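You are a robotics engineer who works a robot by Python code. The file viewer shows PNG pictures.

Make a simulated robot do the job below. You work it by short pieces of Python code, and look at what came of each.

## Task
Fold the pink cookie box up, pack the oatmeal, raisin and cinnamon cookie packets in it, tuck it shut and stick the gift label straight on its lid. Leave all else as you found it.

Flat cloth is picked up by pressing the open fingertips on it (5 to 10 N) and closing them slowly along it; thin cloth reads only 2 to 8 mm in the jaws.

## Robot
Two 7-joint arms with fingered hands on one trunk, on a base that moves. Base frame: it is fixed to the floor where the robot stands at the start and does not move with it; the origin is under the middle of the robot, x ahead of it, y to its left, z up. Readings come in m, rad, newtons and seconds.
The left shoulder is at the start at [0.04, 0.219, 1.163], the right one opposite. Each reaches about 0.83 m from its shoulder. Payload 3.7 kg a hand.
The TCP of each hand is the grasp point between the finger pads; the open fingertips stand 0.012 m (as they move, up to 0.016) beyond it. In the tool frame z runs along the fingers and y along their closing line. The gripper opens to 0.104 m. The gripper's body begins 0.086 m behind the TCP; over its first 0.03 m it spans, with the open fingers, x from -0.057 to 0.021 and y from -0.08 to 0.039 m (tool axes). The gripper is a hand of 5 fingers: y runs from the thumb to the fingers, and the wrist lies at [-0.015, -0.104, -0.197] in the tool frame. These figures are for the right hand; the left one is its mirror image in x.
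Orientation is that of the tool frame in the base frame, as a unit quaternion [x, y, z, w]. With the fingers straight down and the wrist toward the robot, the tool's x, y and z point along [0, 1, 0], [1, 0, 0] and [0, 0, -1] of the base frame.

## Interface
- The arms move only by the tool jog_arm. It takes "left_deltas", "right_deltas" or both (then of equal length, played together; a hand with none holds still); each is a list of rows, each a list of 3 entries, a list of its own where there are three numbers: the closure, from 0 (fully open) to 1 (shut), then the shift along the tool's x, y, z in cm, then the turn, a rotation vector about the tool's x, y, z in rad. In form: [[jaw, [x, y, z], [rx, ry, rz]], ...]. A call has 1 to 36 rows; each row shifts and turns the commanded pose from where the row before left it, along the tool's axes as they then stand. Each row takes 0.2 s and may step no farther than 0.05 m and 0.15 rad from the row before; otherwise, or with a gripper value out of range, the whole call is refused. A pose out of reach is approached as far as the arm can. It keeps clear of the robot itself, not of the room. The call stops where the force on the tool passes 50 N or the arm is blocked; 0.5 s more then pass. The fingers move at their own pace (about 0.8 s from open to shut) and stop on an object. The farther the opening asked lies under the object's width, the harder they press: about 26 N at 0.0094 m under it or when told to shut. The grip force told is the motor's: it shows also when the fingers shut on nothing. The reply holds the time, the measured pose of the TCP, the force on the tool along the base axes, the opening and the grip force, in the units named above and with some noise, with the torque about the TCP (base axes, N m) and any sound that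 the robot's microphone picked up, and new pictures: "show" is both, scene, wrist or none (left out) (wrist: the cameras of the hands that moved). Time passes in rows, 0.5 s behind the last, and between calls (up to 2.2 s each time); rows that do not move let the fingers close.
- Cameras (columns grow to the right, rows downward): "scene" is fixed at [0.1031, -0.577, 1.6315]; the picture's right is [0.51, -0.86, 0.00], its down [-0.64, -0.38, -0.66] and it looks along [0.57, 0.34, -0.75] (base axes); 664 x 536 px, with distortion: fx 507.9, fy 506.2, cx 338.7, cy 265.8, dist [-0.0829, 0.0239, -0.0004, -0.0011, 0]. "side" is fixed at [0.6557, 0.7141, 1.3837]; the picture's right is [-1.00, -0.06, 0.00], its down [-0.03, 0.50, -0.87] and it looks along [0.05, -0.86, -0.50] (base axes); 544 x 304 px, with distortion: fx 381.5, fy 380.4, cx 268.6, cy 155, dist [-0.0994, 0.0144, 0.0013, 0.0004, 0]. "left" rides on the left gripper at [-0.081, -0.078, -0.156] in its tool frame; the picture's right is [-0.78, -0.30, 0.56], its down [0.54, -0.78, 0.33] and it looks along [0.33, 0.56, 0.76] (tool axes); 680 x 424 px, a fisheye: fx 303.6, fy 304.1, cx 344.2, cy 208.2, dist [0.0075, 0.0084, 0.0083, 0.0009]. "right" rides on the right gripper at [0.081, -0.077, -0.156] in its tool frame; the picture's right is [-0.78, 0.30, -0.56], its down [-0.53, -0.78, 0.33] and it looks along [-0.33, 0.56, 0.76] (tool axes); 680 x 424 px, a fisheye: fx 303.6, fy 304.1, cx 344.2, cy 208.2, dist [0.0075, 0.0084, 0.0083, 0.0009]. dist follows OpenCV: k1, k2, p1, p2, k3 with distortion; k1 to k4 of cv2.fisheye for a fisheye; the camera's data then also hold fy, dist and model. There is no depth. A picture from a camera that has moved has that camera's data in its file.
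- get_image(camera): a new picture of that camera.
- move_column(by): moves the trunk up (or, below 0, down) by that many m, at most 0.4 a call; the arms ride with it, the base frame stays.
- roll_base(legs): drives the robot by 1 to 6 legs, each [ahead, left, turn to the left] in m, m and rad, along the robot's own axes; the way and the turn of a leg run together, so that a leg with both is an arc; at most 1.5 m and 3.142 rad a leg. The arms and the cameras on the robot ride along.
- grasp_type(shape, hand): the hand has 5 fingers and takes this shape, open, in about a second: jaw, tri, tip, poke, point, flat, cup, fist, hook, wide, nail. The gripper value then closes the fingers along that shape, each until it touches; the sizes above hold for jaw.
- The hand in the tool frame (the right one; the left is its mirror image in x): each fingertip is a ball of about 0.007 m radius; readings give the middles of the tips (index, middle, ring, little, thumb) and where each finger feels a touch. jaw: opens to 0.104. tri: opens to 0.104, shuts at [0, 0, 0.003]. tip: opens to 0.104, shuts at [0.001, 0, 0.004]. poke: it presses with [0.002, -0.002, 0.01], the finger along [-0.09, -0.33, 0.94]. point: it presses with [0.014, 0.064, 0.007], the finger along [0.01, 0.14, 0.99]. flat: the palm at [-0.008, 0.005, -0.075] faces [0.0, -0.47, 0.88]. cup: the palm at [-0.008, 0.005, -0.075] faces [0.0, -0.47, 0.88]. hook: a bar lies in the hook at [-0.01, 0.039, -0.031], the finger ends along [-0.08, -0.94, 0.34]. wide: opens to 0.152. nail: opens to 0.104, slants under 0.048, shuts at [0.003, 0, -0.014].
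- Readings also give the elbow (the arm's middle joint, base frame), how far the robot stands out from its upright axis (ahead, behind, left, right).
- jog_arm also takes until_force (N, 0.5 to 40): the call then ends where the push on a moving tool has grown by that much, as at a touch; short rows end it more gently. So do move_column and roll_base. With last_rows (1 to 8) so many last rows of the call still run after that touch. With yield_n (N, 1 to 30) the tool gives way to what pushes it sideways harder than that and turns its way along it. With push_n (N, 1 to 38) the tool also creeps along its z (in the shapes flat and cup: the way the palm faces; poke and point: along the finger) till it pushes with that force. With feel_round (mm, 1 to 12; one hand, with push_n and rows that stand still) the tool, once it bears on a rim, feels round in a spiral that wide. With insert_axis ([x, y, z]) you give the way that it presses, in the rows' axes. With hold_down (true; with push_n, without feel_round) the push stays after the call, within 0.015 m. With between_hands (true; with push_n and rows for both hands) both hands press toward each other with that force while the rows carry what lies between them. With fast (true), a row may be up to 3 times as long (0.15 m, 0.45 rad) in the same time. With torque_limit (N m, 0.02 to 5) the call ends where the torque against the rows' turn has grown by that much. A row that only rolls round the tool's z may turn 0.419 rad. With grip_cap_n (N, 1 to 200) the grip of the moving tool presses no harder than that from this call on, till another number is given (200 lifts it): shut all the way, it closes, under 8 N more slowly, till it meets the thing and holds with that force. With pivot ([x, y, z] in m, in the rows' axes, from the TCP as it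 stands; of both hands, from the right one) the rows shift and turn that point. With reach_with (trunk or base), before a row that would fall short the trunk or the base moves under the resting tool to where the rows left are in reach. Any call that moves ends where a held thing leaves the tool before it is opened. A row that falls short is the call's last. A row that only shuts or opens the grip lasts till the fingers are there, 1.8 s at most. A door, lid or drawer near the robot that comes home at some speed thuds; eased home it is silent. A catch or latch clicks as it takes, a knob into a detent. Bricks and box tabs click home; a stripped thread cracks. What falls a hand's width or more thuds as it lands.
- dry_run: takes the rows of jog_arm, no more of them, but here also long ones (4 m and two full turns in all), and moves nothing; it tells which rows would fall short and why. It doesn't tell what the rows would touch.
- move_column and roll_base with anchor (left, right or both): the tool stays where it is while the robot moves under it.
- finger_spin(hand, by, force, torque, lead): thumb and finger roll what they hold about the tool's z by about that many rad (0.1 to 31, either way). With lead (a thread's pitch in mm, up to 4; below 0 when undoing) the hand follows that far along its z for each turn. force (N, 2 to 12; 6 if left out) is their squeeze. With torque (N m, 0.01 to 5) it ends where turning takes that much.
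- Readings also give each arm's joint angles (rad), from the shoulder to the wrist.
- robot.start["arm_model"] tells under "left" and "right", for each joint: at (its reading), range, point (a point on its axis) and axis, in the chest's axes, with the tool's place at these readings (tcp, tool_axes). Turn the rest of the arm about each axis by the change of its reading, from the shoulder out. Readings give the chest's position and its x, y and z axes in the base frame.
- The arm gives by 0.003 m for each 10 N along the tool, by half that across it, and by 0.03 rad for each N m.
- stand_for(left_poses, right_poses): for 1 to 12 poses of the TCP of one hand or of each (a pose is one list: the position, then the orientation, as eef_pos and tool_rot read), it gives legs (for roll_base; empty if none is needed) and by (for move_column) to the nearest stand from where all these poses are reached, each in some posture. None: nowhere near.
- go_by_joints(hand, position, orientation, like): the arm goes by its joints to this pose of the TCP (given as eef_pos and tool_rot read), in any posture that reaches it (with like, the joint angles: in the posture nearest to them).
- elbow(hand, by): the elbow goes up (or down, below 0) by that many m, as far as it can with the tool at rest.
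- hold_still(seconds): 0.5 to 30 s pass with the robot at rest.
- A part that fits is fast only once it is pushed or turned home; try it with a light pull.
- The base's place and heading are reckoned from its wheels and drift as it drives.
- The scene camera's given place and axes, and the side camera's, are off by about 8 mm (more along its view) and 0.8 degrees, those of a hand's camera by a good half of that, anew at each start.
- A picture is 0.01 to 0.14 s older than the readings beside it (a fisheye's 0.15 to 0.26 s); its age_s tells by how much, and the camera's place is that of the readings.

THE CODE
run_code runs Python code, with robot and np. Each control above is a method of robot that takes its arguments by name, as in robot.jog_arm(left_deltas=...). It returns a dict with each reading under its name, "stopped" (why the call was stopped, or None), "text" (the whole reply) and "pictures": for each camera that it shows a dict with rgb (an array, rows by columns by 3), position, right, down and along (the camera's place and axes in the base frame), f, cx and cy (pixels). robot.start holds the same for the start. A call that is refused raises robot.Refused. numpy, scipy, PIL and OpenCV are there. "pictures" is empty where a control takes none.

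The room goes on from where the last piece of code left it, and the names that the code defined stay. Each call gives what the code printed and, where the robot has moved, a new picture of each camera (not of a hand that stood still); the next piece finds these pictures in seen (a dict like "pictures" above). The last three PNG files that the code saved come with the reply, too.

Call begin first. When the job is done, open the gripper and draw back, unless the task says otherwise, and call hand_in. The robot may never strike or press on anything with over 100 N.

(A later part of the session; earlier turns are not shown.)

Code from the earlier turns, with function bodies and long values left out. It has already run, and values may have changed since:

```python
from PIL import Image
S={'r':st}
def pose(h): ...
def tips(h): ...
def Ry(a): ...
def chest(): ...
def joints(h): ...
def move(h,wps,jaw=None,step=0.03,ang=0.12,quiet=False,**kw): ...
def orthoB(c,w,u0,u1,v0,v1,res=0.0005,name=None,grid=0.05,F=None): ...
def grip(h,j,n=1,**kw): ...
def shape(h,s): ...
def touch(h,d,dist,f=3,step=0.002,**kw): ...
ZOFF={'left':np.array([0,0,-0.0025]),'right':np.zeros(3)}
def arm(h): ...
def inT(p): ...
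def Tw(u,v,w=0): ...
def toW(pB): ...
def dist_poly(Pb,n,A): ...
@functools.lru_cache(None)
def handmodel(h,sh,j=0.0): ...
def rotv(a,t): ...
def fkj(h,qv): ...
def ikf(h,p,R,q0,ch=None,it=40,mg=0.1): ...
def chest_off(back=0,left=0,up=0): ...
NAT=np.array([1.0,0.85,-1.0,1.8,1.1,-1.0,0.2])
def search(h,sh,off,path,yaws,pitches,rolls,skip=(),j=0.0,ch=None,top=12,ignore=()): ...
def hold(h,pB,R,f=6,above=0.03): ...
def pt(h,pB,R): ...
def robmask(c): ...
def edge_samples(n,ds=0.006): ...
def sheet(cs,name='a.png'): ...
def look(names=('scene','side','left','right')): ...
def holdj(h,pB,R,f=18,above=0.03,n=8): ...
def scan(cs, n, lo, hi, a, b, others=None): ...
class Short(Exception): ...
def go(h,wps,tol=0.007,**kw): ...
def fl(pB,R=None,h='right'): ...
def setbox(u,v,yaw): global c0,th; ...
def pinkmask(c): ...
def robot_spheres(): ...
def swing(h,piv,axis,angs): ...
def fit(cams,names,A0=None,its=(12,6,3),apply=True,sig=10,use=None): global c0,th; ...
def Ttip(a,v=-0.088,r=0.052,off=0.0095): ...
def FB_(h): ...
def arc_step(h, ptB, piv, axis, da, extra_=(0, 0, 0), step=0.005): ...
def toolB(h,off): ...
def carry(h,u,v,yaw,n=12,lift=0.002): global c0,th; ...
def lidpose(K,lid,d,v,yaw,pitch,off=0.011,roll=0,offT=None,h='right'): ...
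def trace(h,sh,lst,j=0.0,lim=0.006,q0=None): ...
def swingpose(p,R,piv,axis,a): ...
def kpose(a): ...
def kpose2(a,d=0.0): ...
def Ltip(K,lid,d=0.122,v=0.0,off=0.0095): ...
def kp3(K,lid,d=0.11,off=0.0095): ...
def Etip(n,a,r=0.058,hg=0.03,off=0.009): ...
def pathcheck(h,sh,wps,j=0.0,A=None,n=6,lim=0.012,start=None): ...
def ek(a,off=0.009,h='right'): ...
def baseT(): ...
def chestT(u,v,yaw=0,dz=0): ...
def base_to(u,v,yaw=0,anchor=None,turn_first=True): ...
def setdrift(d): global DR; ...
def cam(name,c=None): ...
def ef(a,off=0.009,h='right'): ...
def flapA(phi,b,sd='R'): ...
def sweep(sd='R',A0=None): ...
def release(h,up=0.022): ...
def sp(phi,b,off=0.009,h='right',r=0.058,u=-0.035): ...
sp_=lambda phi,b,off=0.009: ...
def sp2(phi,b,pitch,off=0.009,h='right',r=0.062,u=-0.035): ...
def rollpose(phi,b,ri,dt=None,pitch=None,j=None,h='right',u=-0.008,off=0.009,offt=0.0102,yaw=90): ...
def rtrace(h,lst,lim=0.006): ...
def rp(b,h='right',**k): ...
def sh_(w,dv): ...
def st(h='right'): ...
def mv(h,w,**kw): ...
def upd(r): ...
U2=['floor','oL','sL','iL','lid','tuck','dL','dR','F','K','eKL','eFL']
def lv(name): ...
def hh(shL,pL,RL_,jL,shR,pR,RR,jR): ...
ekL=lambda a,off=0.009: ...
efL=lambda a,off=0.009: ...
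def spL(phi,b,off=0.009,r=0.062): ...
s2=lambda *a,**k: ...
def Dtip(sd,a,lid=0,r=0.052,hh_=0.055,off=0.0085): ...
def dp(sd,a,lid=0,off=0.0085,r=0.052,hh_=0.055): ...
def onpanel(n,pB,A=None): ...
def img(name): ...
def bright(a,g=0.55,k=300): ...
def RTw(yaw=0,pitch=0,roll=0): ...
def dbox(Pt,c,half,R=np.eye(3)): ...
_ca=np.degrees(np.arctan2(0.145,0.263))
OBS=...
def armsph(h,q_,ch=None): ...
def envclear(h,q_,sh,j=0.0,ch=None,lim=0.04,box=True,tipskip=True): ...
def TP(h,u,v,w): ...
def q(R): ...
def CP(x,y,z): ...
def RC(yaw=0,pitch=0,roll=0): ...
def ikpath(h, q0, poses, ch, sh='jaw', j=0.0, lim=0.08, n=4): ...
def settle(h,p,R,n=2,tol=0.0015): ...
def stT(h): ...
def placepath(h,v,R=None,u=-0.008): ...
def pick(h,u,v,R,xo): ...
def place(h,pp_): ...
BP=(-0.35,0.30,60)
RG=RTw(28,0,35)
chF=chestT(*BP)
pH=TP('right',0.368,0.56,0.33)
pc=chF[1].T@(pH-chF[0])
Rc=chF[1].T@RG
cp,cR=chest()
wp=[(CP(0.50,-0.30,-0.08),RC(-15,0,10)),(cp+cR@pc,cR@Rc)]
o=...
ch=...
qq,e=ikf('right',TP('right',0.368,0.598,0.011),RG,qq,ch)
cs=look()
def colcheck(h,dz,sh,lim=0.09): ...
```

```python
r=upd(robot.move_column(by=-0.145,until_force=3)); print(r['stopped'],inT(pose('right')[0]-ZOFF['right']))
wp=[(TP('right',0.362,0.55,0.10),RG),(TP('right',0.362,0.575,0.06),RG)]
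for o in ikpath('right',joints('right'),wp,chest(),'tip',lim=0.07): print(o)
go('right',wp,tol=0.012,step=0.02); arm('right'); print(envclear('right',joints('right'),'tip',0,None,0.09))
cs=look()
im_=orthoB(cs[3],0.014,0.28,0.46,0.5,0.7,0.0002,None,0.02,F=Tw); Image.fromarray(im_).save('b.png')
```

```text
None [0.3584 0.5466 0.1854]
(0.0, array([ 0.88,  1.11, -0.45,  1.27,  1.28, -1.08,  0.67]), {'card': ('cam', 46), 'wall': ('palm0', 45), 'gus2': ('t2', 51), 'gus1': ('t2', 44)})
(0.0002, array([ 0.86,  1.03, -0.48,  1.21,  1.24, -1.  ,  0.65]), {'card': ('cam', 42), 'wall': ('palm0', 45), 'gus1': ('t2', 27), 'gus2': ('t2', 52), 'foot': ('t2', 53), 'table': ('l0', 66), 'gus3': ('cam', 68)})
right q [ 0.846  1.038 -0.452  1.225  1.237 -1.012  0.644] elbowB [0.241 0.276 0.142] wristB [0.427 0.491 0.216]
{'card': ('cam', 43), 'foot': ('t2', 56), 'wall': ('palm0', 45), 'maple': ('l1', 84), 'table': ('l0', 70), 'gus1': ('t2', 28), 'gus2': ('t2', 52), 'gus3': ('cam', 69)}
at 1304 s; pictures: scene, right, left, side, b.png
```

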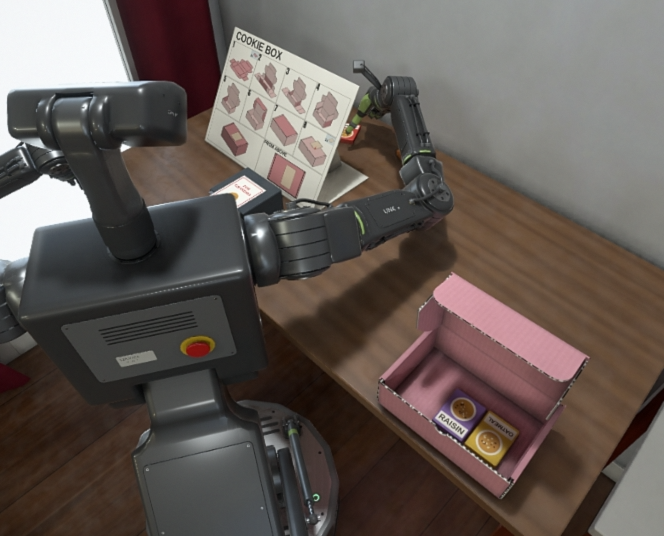

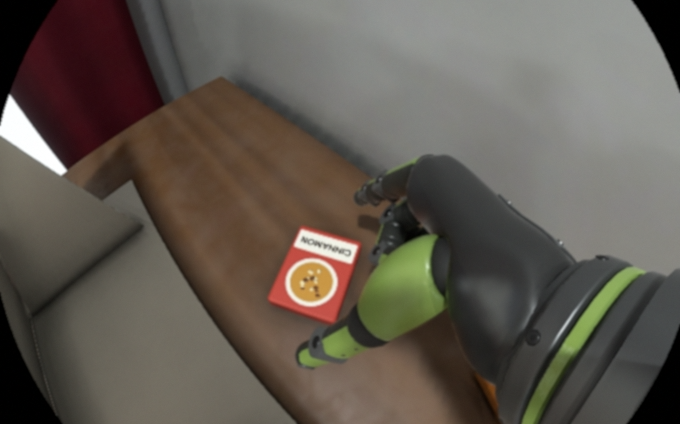

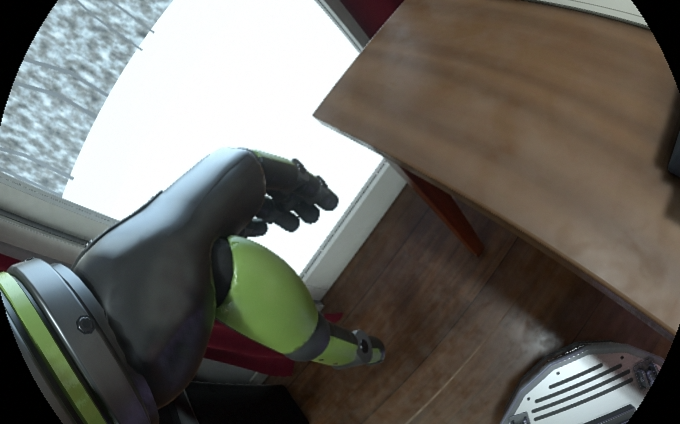

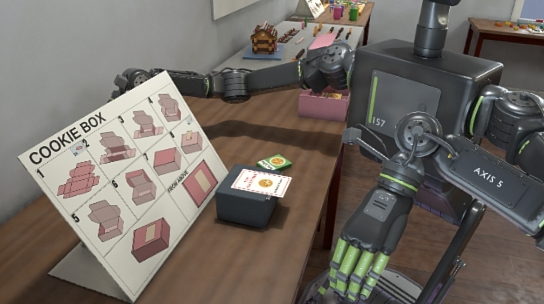

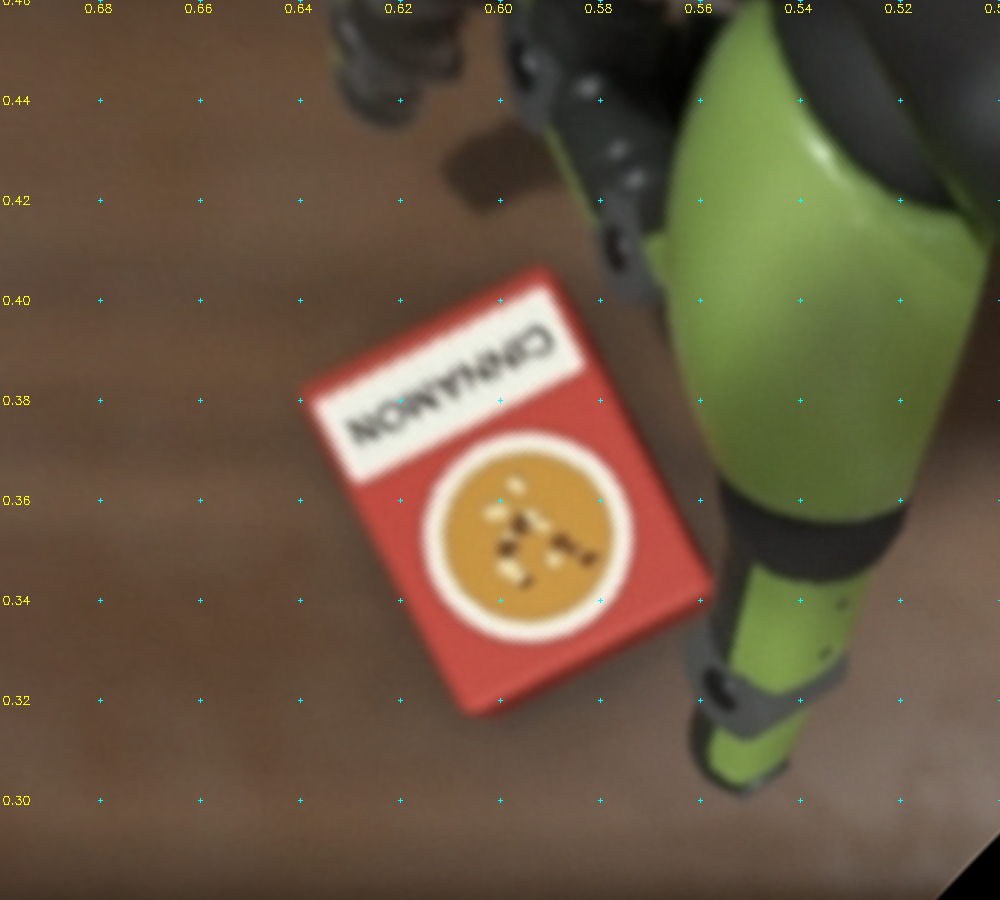

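```python
pg=TP('right',0.362,0.5985,0.0075)-RG@[0,0,0.003]
wp=[(pg+[0,0,0.022],RG)]
for o in ikpath('right',joints('right'),wp+[(pg,RG)],chest(),'tip',lim=0.05): print(o)
go('right',wp,tol=0.01,step=0.015); print(settle('right',*wp[0])); print([inT(t-ZOFF['right']).round(3) for t in tips('right')])
touch('right',[0,0,-1],0.028,2,quiet=True); stT('right'); print([inT(t-ZOFF['right']).round(3) for t in tips('right')])
```

```text
(0.0003, array([ 0.86,  0.95, -0.49,  1.14,  1.19, -0.96,  0.62]), {'card': ('cam', 45), 'foot': ('t2', 30), 'wall': ('palm0', 44), 'gus1': ('t2', 27), 'table': ('l0', 38)})
(0.0001, array([ 0.83,  0.94, -0.49,  1.12,  1.2 , -0.91,  0.6 ]), {'foot': ('t2', 19), 'wall': ('palm0', 44), 'table': ('l0', 16), 'gus1': ('t2', 28)})
[ 0.001  -0.0009 -0.0004]
[array([0.415, 0.624, 0.029]), array([0.377, 0.564, 0.065]), array([0.382, 0.547, 0.063]), array([0.389, 0.534, 0.061]), array([0.311, 0.569, 0.031])]
F [ 0.03 -0.18  0.19] gap 0.0989 gf 0.0 tcpT [0.3624 0.5955 0.0051] touch []
[array([0.414, 0.623, 0.003]), array([0.376, 0.563, 0.038]), array([0.381, 0.546, 0.037]), array([0.387, 0.533, 0.034]), array([0.309, 0.568, 0.004])]
at 1309 s; pictures: scene, right, side
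```

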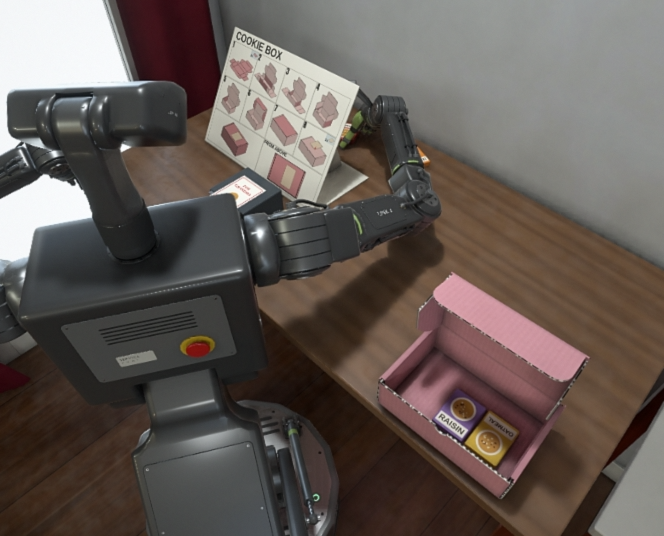

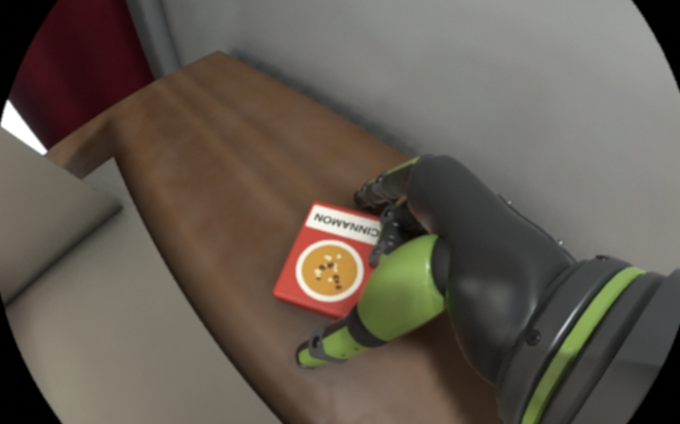

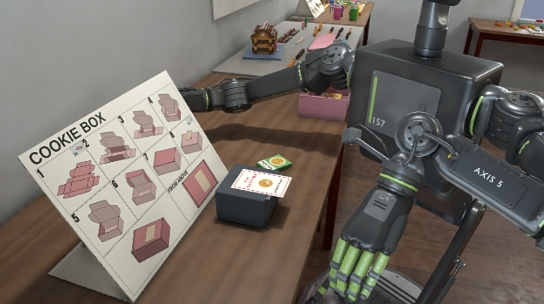

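```python
touch('right',[0,0,-1],0.007,1.5,quiet=True); stT('right')
move('right',[(pose('right')[0]+[0,0,0.0025]+(Tw(0,0.0015,0)-Tw(0,0,0)),None)],quiet=True)
grip('right',0.2,1); grip('right',0.6,3,grip_cap_n=10); stT('right')
move('right',[(pose('right')[0]+[0,0,0.04],None)],quiet=True,step=0.008); stT('right')
```

```text
!! stopped in row 4 (right hand): the force on the tool changed by as much as was asked; the commanded pose now lies on the row's line, as far along as the tool got
F [0.31 0.31 0.63] gap 0.099 gf 0.1 tcpT [0.3641 0.5953 0.0043] touch []
F [-0.33  0.41  2.9 ] gap 0.0815 gf 10.3 tcpT [0.3624 0.5965 0.0061] touch [[0.396, 0.618, -0.001], None, None, None, [0.326, 0.58, 0.003]]
F [ 0.2   0.12 -0.07] gap 0.0815 gf 10.1 tcpT [0.3631 0.5963 0.0439] touch [[0.394, 0.616, 0.039], None, None, None, [0.328, 0.58, 0.043]]
at 1317 s; pictures: scene, right, side
```

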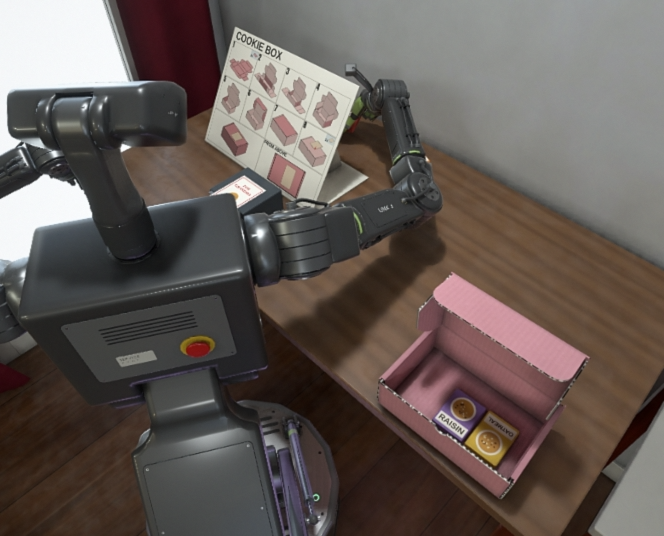

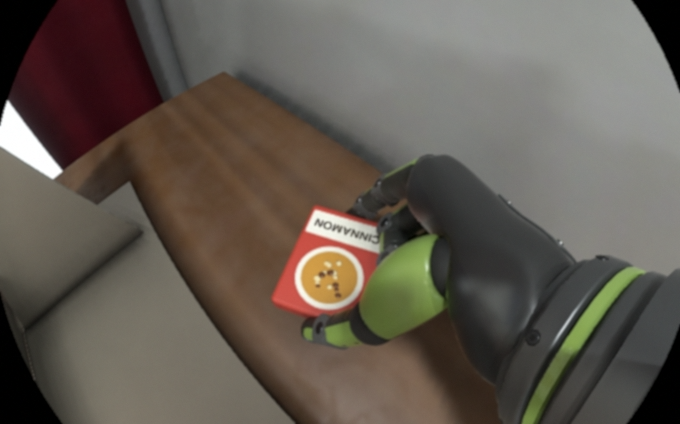

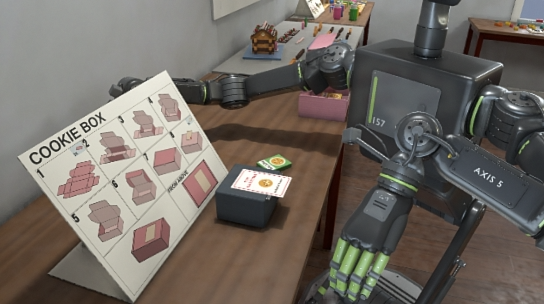

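```python
wp=[(TP('right',0.364,0.55,0.08),RG),(TP('right',0.364,0.542,0.19),RG)]
for o in ikpath('right',joints('right'),wp,chest(),'tip',j=0.3,lim=0.07): print(o)
go('right',wp,tol=0.012,step=0.015); stT('right')
colcheck('right',0.145,'tip')
r=upd(robot.move_column(by=0.145)); stT('right')
base_to(-0.80,0.29,59.7)
stT('right')
```

```text
(0.0, array([ 0.82,  1.09, -0.41,  1.26,  1.27, -1.05,  0.64]), {'card': ('cam', 44), 'foot': ('t2', 56), 'wall': ('palm0', 43), 'table': ('l0', 61), 'gus1': ('t2', 41), 'gus2': ('t2', 66), 'gus3': ('cam', 66)})
(0.0001, array([ 1.13,  1.08, -0.44,  1.22,  1.23, -1.32,  0.66]), {'card': ('cam', 50), 'wall': ('palm0', 43), 'gus1': ('t2', 61), 'gus2': ('t2', 68)})
F [-0.14 -0.28 -0.41] gap 0.079 gf 10.2 tcpT [0.3622 0.5416 0.1916] touch [[0.393, 0.562, 0.188], None, None, None, [0.326, 0.526, 0.191]]
0.048 {'card': ('t2', 68), 'wall': ('palm0', 47), 'gus3': ('t2', 89)}
0.096 {'card': ('t2', 69), 'wall': ('palm0', 47)}
0.145 {'wall': ('palm0', 47)}
F [ 0.05 -0.08 -0.25] gap 0.0775 gf 9.7 tcpT [0.362  0.5424 0.3357] touch [[0.393, 0.562, 0.332], None, None, None, [0.326, 0.527, 0.333]]
   > right_touch: [[0.0015, 0.0355, 0.0055], -, -, -, [0.0, -0.0399, 0.0031]]
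base [-0.783  0.285 59.83 ] None
F [0.27 0.01 0.02] gap 0.0724 gf 9.9 tcpT [-0.0642  0.5442  0.3368] touch [[-0.033, 0.565, 0.332], None, None, None, [-0.1, 0.529, 0.336]]
at 1327 s; pictures: scene, right, left, side
```

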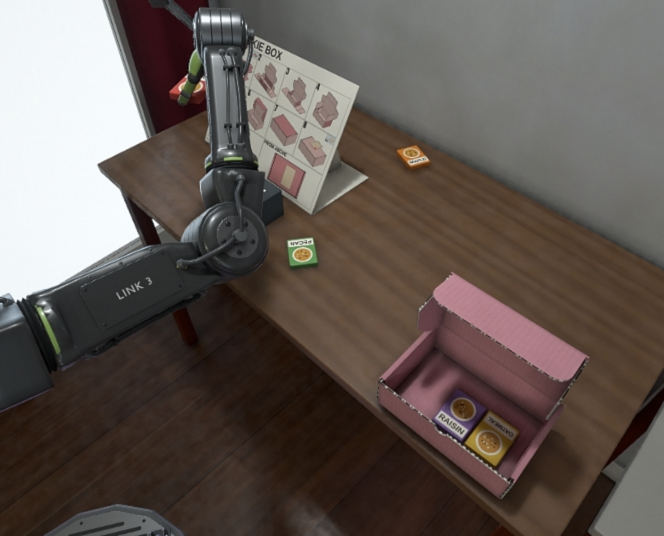

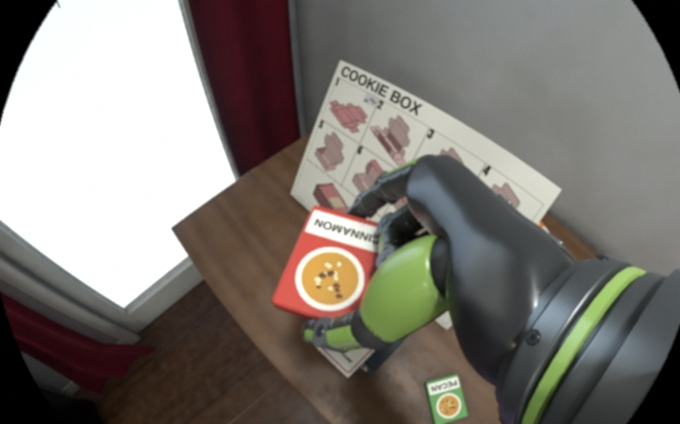

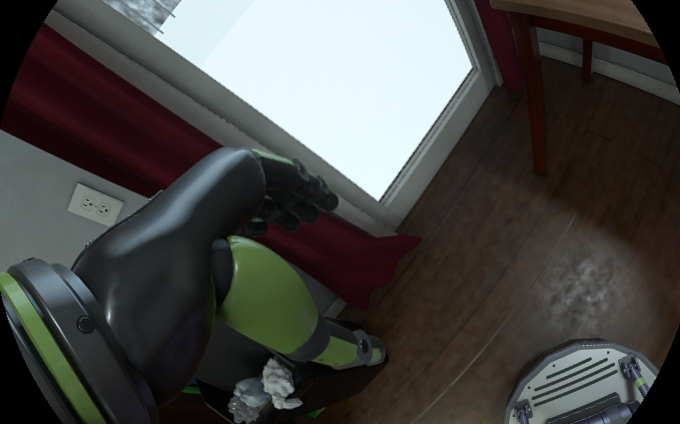

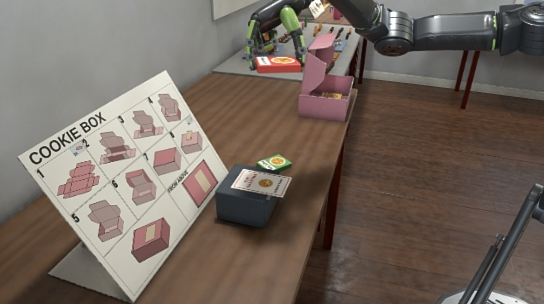

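```python
Rs=RTw(-10,0,35)
wp=[(TP('right',-0.03,0.40,0.30),RTw(15,0,35)),(TP('right',0.0,0.25,0.16),Rs),(TP('right',0.0,0.235,0.04),Rs)]
ok=True
for o in ikpath('right',joints('right'),wp,chest(),'tip',j=0.3,lim=0.06):
    print(o); ok&=o[0]<0.003 and all(v[1]>20 for k,v in o[2].items())
if ok:
    go('right',wp,tol=0.012,step=0.04); stT('right'); print(S['r']['right_fingertips'])
```

```text
(0.0002, array([ 0.47,  1.72, -0.41,  1.43,  1.77, -0.8 ,  0.77]), {})
(0.0003, array([-0.02,  2.06, -0.97,  1.56,  1.89,  0.12,  1.28]), {})
(0.0003, array([-0.31,  1.78, -0.8 ,  1.37,  2.06,  0.26,  1.02]), {'table': ('l0', 46)})
F [ 0.31 -0.13 -0.14] gap 0.072 gf 9.7 tcpT [0.0012 0.2335 0.0382] touch [[0.038, 0.23, 0.035], None, None, None, [-0.037, 0.243, 0.036]]
[[0.0005, 0.0405, 0.0042], [-0.0091, -0.0025, -0.0585], [-0.0246, -0.0042, -0.065], [-0.0373, -0.0061, -0.07], [0.001, -0.0439, 0.003]]
at 1331 s; pictures: scene, right, side
```

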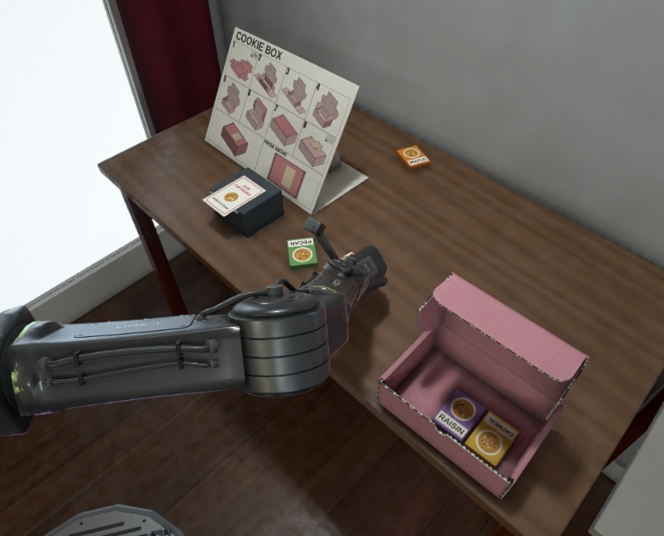

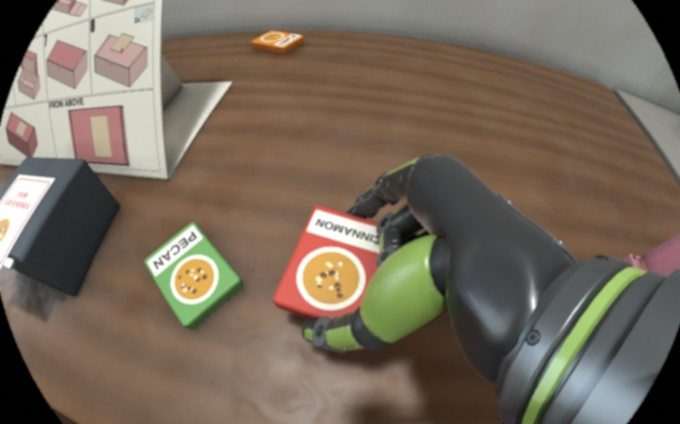

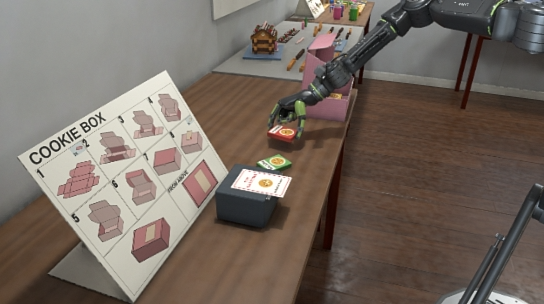

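```python
touch('right',[0,0,-1],0.04,1.5,quiet=True); stT('right')
move('right',[(pose('right')[0]+[0,0,0.002],None)],quiet=True)
grip('right',0.25,1); grip('right',0.0,2); stT('right')
go('right',[(TP('right',0.0,0.235,0.09),Rs)],tol=0.012)
shape('right','jaw')
print(joints('right'))
R=RTw(-10,0,0)
for o in ikpath('right',joints('right'),[(TP('right',-0.01,0.235,0.09),R),(TP('right',0.0,0.24,0.011),R)],chest(),'jaw',lim=0.06): print(o)
```

```text
!! stopped in row 19 (right hand): the force on the tool changed by as much as was asked; the commanded pose now lies on the row's line, as far along as the tool got
F [ 0.02 -0.03 -0.2 ] gap 0.0723 gf 9.9 tcpT [0.0018 0.2335 0.0061] touch [[0.038, 0.23, 0.001], None, None, None, [-0.035, 0.243, 0.005]]
F [-0.05  0.15 -0.01] gap 0.1024 gf 0.0 tcpT [0.0023 0.2352 0.0087] touch []
[ 2.475  2.157 -2.309  1.497  1.031 -0.752  0.97 ]
(0.0001, array([ 2.29,  1.73, -2.47,  1.51,  0.85, -1.11,  1.26]), {})
(0.0001, array([ 1.81,  1.49, -2.47,  1.34,  0.93, -0.74,  1.56]), {'table': ('m0', 39), 'pecan': ('t2', 57)})
at 1344 s; pictures: scene, right, side
```

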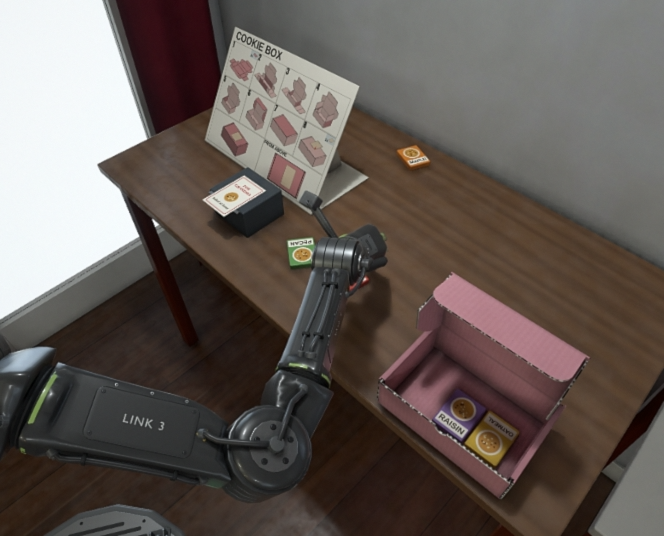

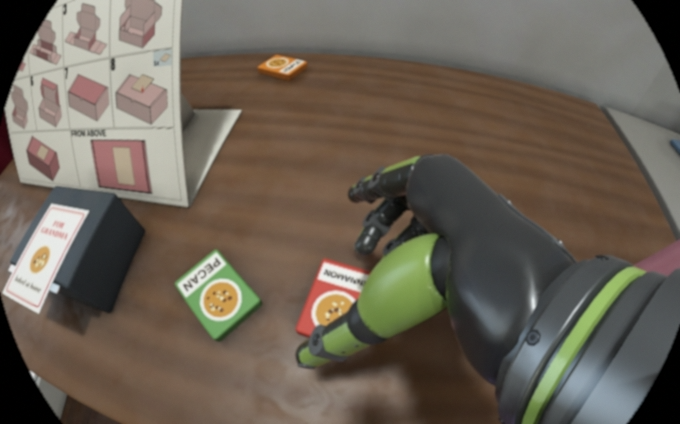

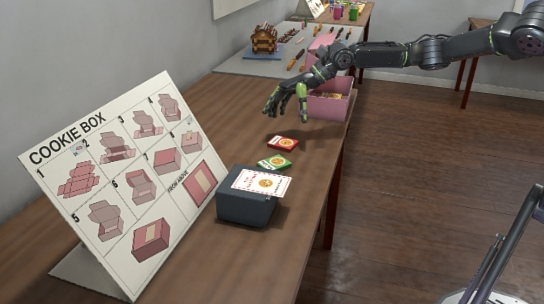

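```python
go('right',[(TP('right',-0.03,0.24,0.22),RTw(-10,0,10))],tol=0.012)
base_to(-0.98,0.40,59.8)
base_to(-0.98,0.40,3)
print(joints('right'))
p=CP(0.46,-0.24,-0.125); R=RC(-8,0,0); qq,e=ikf('right',p,R,NAT); print(qq.round(2),e)
r=upd(robot.go_by_joints(hand='right',position=p.tolist(),orientation=q(R),like=list(map(float,qq)))); arm('right')
go('left',[(CP(0.37,0.43,-0.09),RC(12,0,0))],tol=0.015); arm('left')
r=upd(robot.move_column(by=-0.11))
R=RTw(-10,0,0)
for bp in ((-0.66,0.42,3),(-0.62,0.45,3)):
    ch=chestT(*bp); print(envclear('left',joints('left'),'jaw',0,ch,0.12),envclear('right',joints('right'),'jaw',0,ch,0.12))
    for o in ikpath('right',joints('right'),[(TP('right',-0.02,0.235,0.08),R),(TP('right',0.0,0.24,0.011),R)],ch,'jaw',lim=0.08): print(o)
```

```text
base [-0.972  0.403 59.544] None
base [-0.982  0.394  3.509] None
[ 2.318  1.888 -1.983  1.698  0.916 -1.415  1.059]
[ 1.22  0.97 -0.88  2.15  1.   -1.75  1.07] 5.219792923840848e-05
right q [ 1.201  0.96  -0.852  2.164  0.988 -1.773  1.075] elbowB [-0.647  0.059  0.326] wristB [-0.527  0.293  0.456]
left q [ 1.342  1.723 -0.942  2.168  1.424 -1.37   0.677] elbowB [-0.894  1.058  0.398] wristB [-0.638  0.951  0.493]
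{} {}
(0.0001, array([ 1.24,  0.59, -1.01,  1.42,  0.72, -1.47,  0.88]), {})
(0.0, array([ 1.15,  0.53, -1.05,  1.28,  0.65, -1.31,  0.88]), {'pecan': ('t2', 57), 'table': ('i0', 40)})
{} {}
(0.0, array([ 1.17,  0.74, -0.98,  1.63,  0.76, -1.51,  0.92]), {})
(0.0, array([ 1.08,  0.69, -1.03,  1.51,  0.67, -1.35,  0.92]), {'pecan': ('t2', 57), 'table': ('i0', 40)})
at 1359 s; pictures: scene, right, left, side
```

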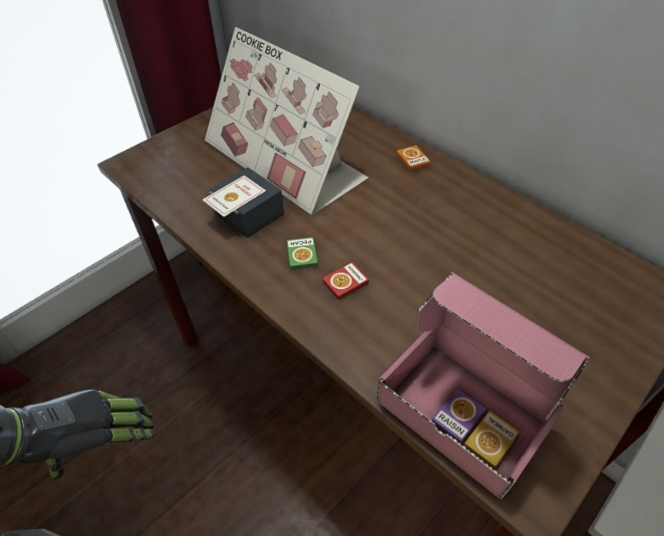

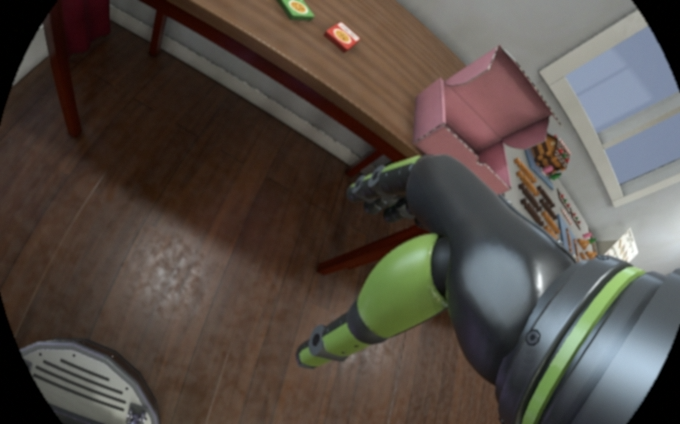

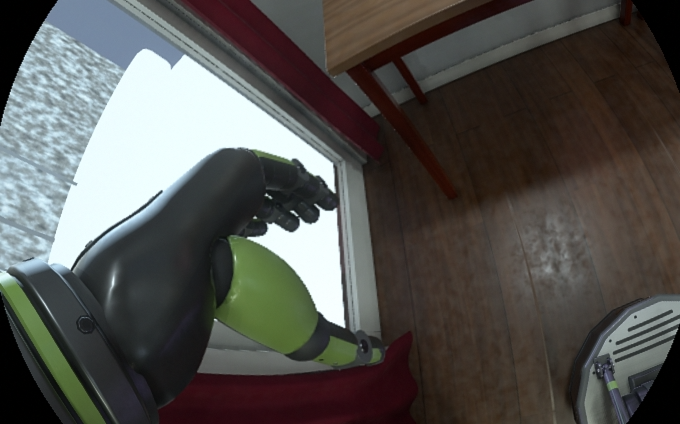

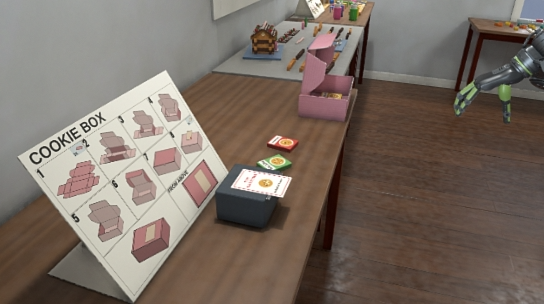

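```python
base_to(-0.66,0.37,3.5)
R=RTw(-10,0,0); wp=[(TP('right',-0.03,0.225,0.07),R)]
for o in ikpath('right',joints('right'),wp+[(TP('right',0.0,0.24,0.011),R)],chest(),'jaw',lim=0.08): print(o)
go('right',wp,tol=0.012)
cs=look()
a=orthoB(cs[3],0.014,-0.08,0.08,0.16,0.42,0.0003,None,0.02,F=Tw); b=orthoB(cs[0],0.014,-0.08,0.08,0.16,0.42,0.0003,None,0.02,F=Tw)
Image.fromarray(np.hstack([a,b])).save('b.png')
```

```text
base [-0.667  0.378  4.024] None
(0.0001, array([ 1.23,  0.54, -1.04,  1.44,  0.69, -1.5 ,  0.95]), {})
(0.0, array([ 1.18,  0.44, -1.08,  1.23,  0.62, -1.33,  0.93]), {'pecan': ('t2', 57), 'table': ('m0', 40)})
at 1365 s; pictures: scene, right, left, side, b.png
```

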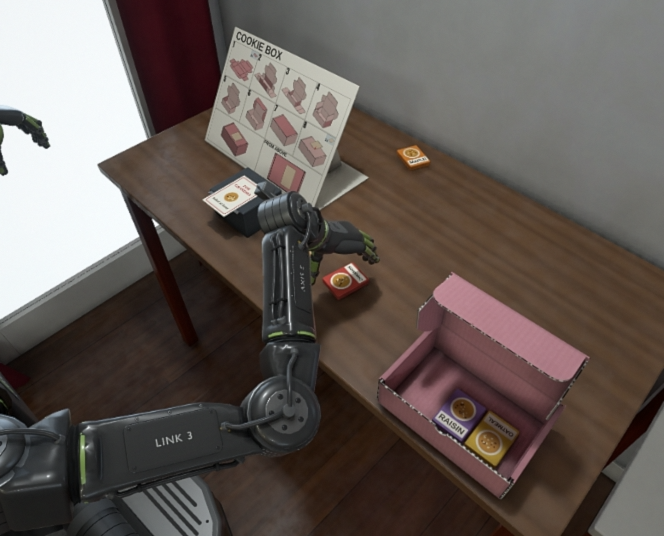

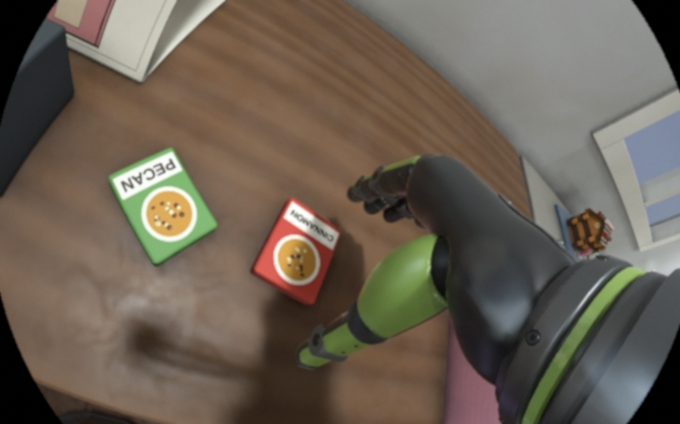

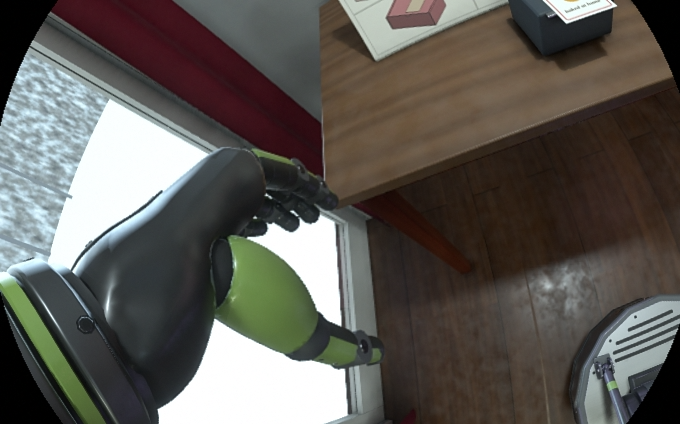

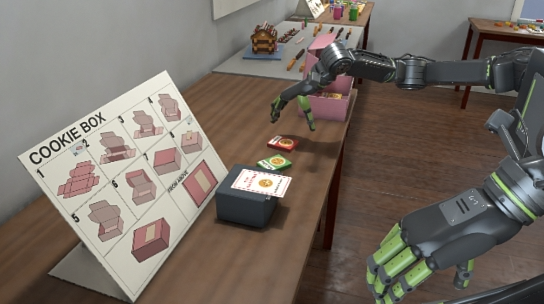

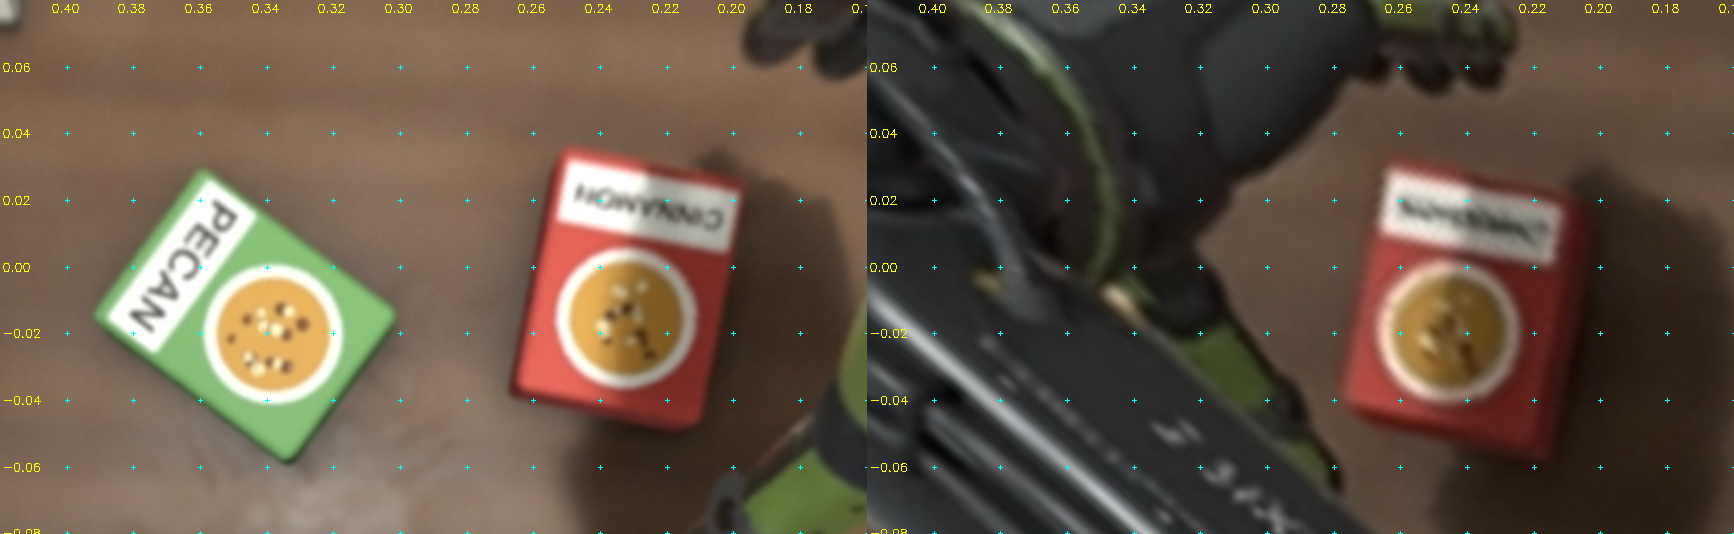

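```python
R=RTw(-11,0,0); pick('right',-0.006,0.231,R,0.005)
grip('right',0.6,2,grip_cap_n=10); stT('right')
go('right',[(TP('right',-0.05,0.225,0.12),R),(TP('right',-0.22,0.2,0.125),RTw(0,0,0))],tol=0.012)
base_to(-0.73,0.37,4); base_to(-0.73,0.14,4); base_to(-0.69,0.14,4)
pp_=placepath('right',0.069)
for o in ikpath('right',joints('right'),pp_,chest(),j=0.3,lim=0.03): print('  ',o)
go('right',pp_[:1],tol=0.012); stT('right')
cs=look(); fit(cs[3:],['u','v'],apply=False,use=U2,its=(20,12,6,3)); sheet(cs)
```

```text
[-0.0006 -0.0007  0.0006]
  !! stopped in row 15 (right hand): the force on the tool changed by as much as was asked; the commanded pose now lies on the row's line, as far along as the tool got
F [ 0.23 -0.22  0.73] gap 0.1017 gf 0.0 tcpT [-0.0049  0.2346  0.0055] touch [None, [0.055, 0.214, -0.007], None, None, None]
F [ 0.14 -0.1   0.37] gap 0.0742 gf 9.0 tcpT [-0.0048  0.2345  0.0087] touch [[0.034, 0.234, 0.005], [0.03, 0.216, 0.005], [0.026, 0.2, 0.008], None, [-0.042, 0.241, 0.006]]
F [ 0.04  0.13 -0.43] gap 0.0742 gf 8.7 tcpT [-0.0047  0.235   0.0493] touch [[0.033, 0.233, 0.046], [0.03, 0.217, 0.045], [0.026, 0.201, 0.049], None, [-0.042, 0.242, 0.046]]
F [-0.29 -0.07 -0.28] gap 0.0726 gf 9.6 tcpT [-0.0048  0.235   0.0492] touch [[0.033, 0.233, 0.045], [0.03, 0.217, 0.046], [0.027, 0.199, 0.049], None, [-0.042, 0.242, 0.046]]
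   > right_touch: [[0.006, 0.0383, 0.0041], [-0.0109, 0.0374, 0.0033], [-0.028, 0.0384, 0.0003], -, [0.0004, -0.0367, 0.0035]]
base [-0.731  0.367  3.967] None
   > right_touch: [[0.0069, 0.0382, 0.0034], [-0.0102, 0.0382, 0.0033], [-0.0278, 0.0384, -0.0003], -, [-0.0004, -0.0369, 0.0034]]
base [-0.731  0.149  3.795] None
   > right_touch: [[0.0063, 0.0377, 0.0042], [-0.0112, 0.0383, 0.0041], [-0.0285, 0.0379, -0.0004], -, [-0.0003, -0.0367, 0.0032]]
base [-0.689  0.137  3.853] None
   (0.0001, array([ 1.11,  0.9 , -0.87,  2.29,  0.93, -1.77,  1.12]), {})
   (0.0001, array([ 1.21,  0.67, -0.95,  1.66,  0.82, -1.53,  0.79]), {'F': ('t2', 23), 'dL': ('palm0', 26), 'lid': ('i0', 30), 'tuck': ('palm0', 24)})
   (0.0002, array([ 1.12,  0.67, -0.98,  1.63,  0.76, -1.42,  0.8 ]), {'F': ('t2', 19), 'tuck': ('wrist1', 29), 'iL': ('i1', 26), 'dL': ('palm0', 26)})
   (0.0001, array([ 1.07,  0.67, -1.  ,  1.62,  0.72, -1.36,  0.81]), {'F': ('t1', 17), 'iL': ('i0', 25), 'dL': ('palm0', 26)})
F [-0.24  0.34 -0.26] gap 0.0718 gf 9.7 tcpT [-0.2508 -0.0284  0.1144] touch [[-0.213, -0.023, 0.111], [-0.212, -0.038, 0.111], [-0.213, -0.055, 0.114], None, [-0.288, -0.03, 0.111]]
fit u=2.9(0.9) v=-10.2(0.4) n 176 med 0.31
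at 1387 s; pictures: scene, right, left, side, a.png
```

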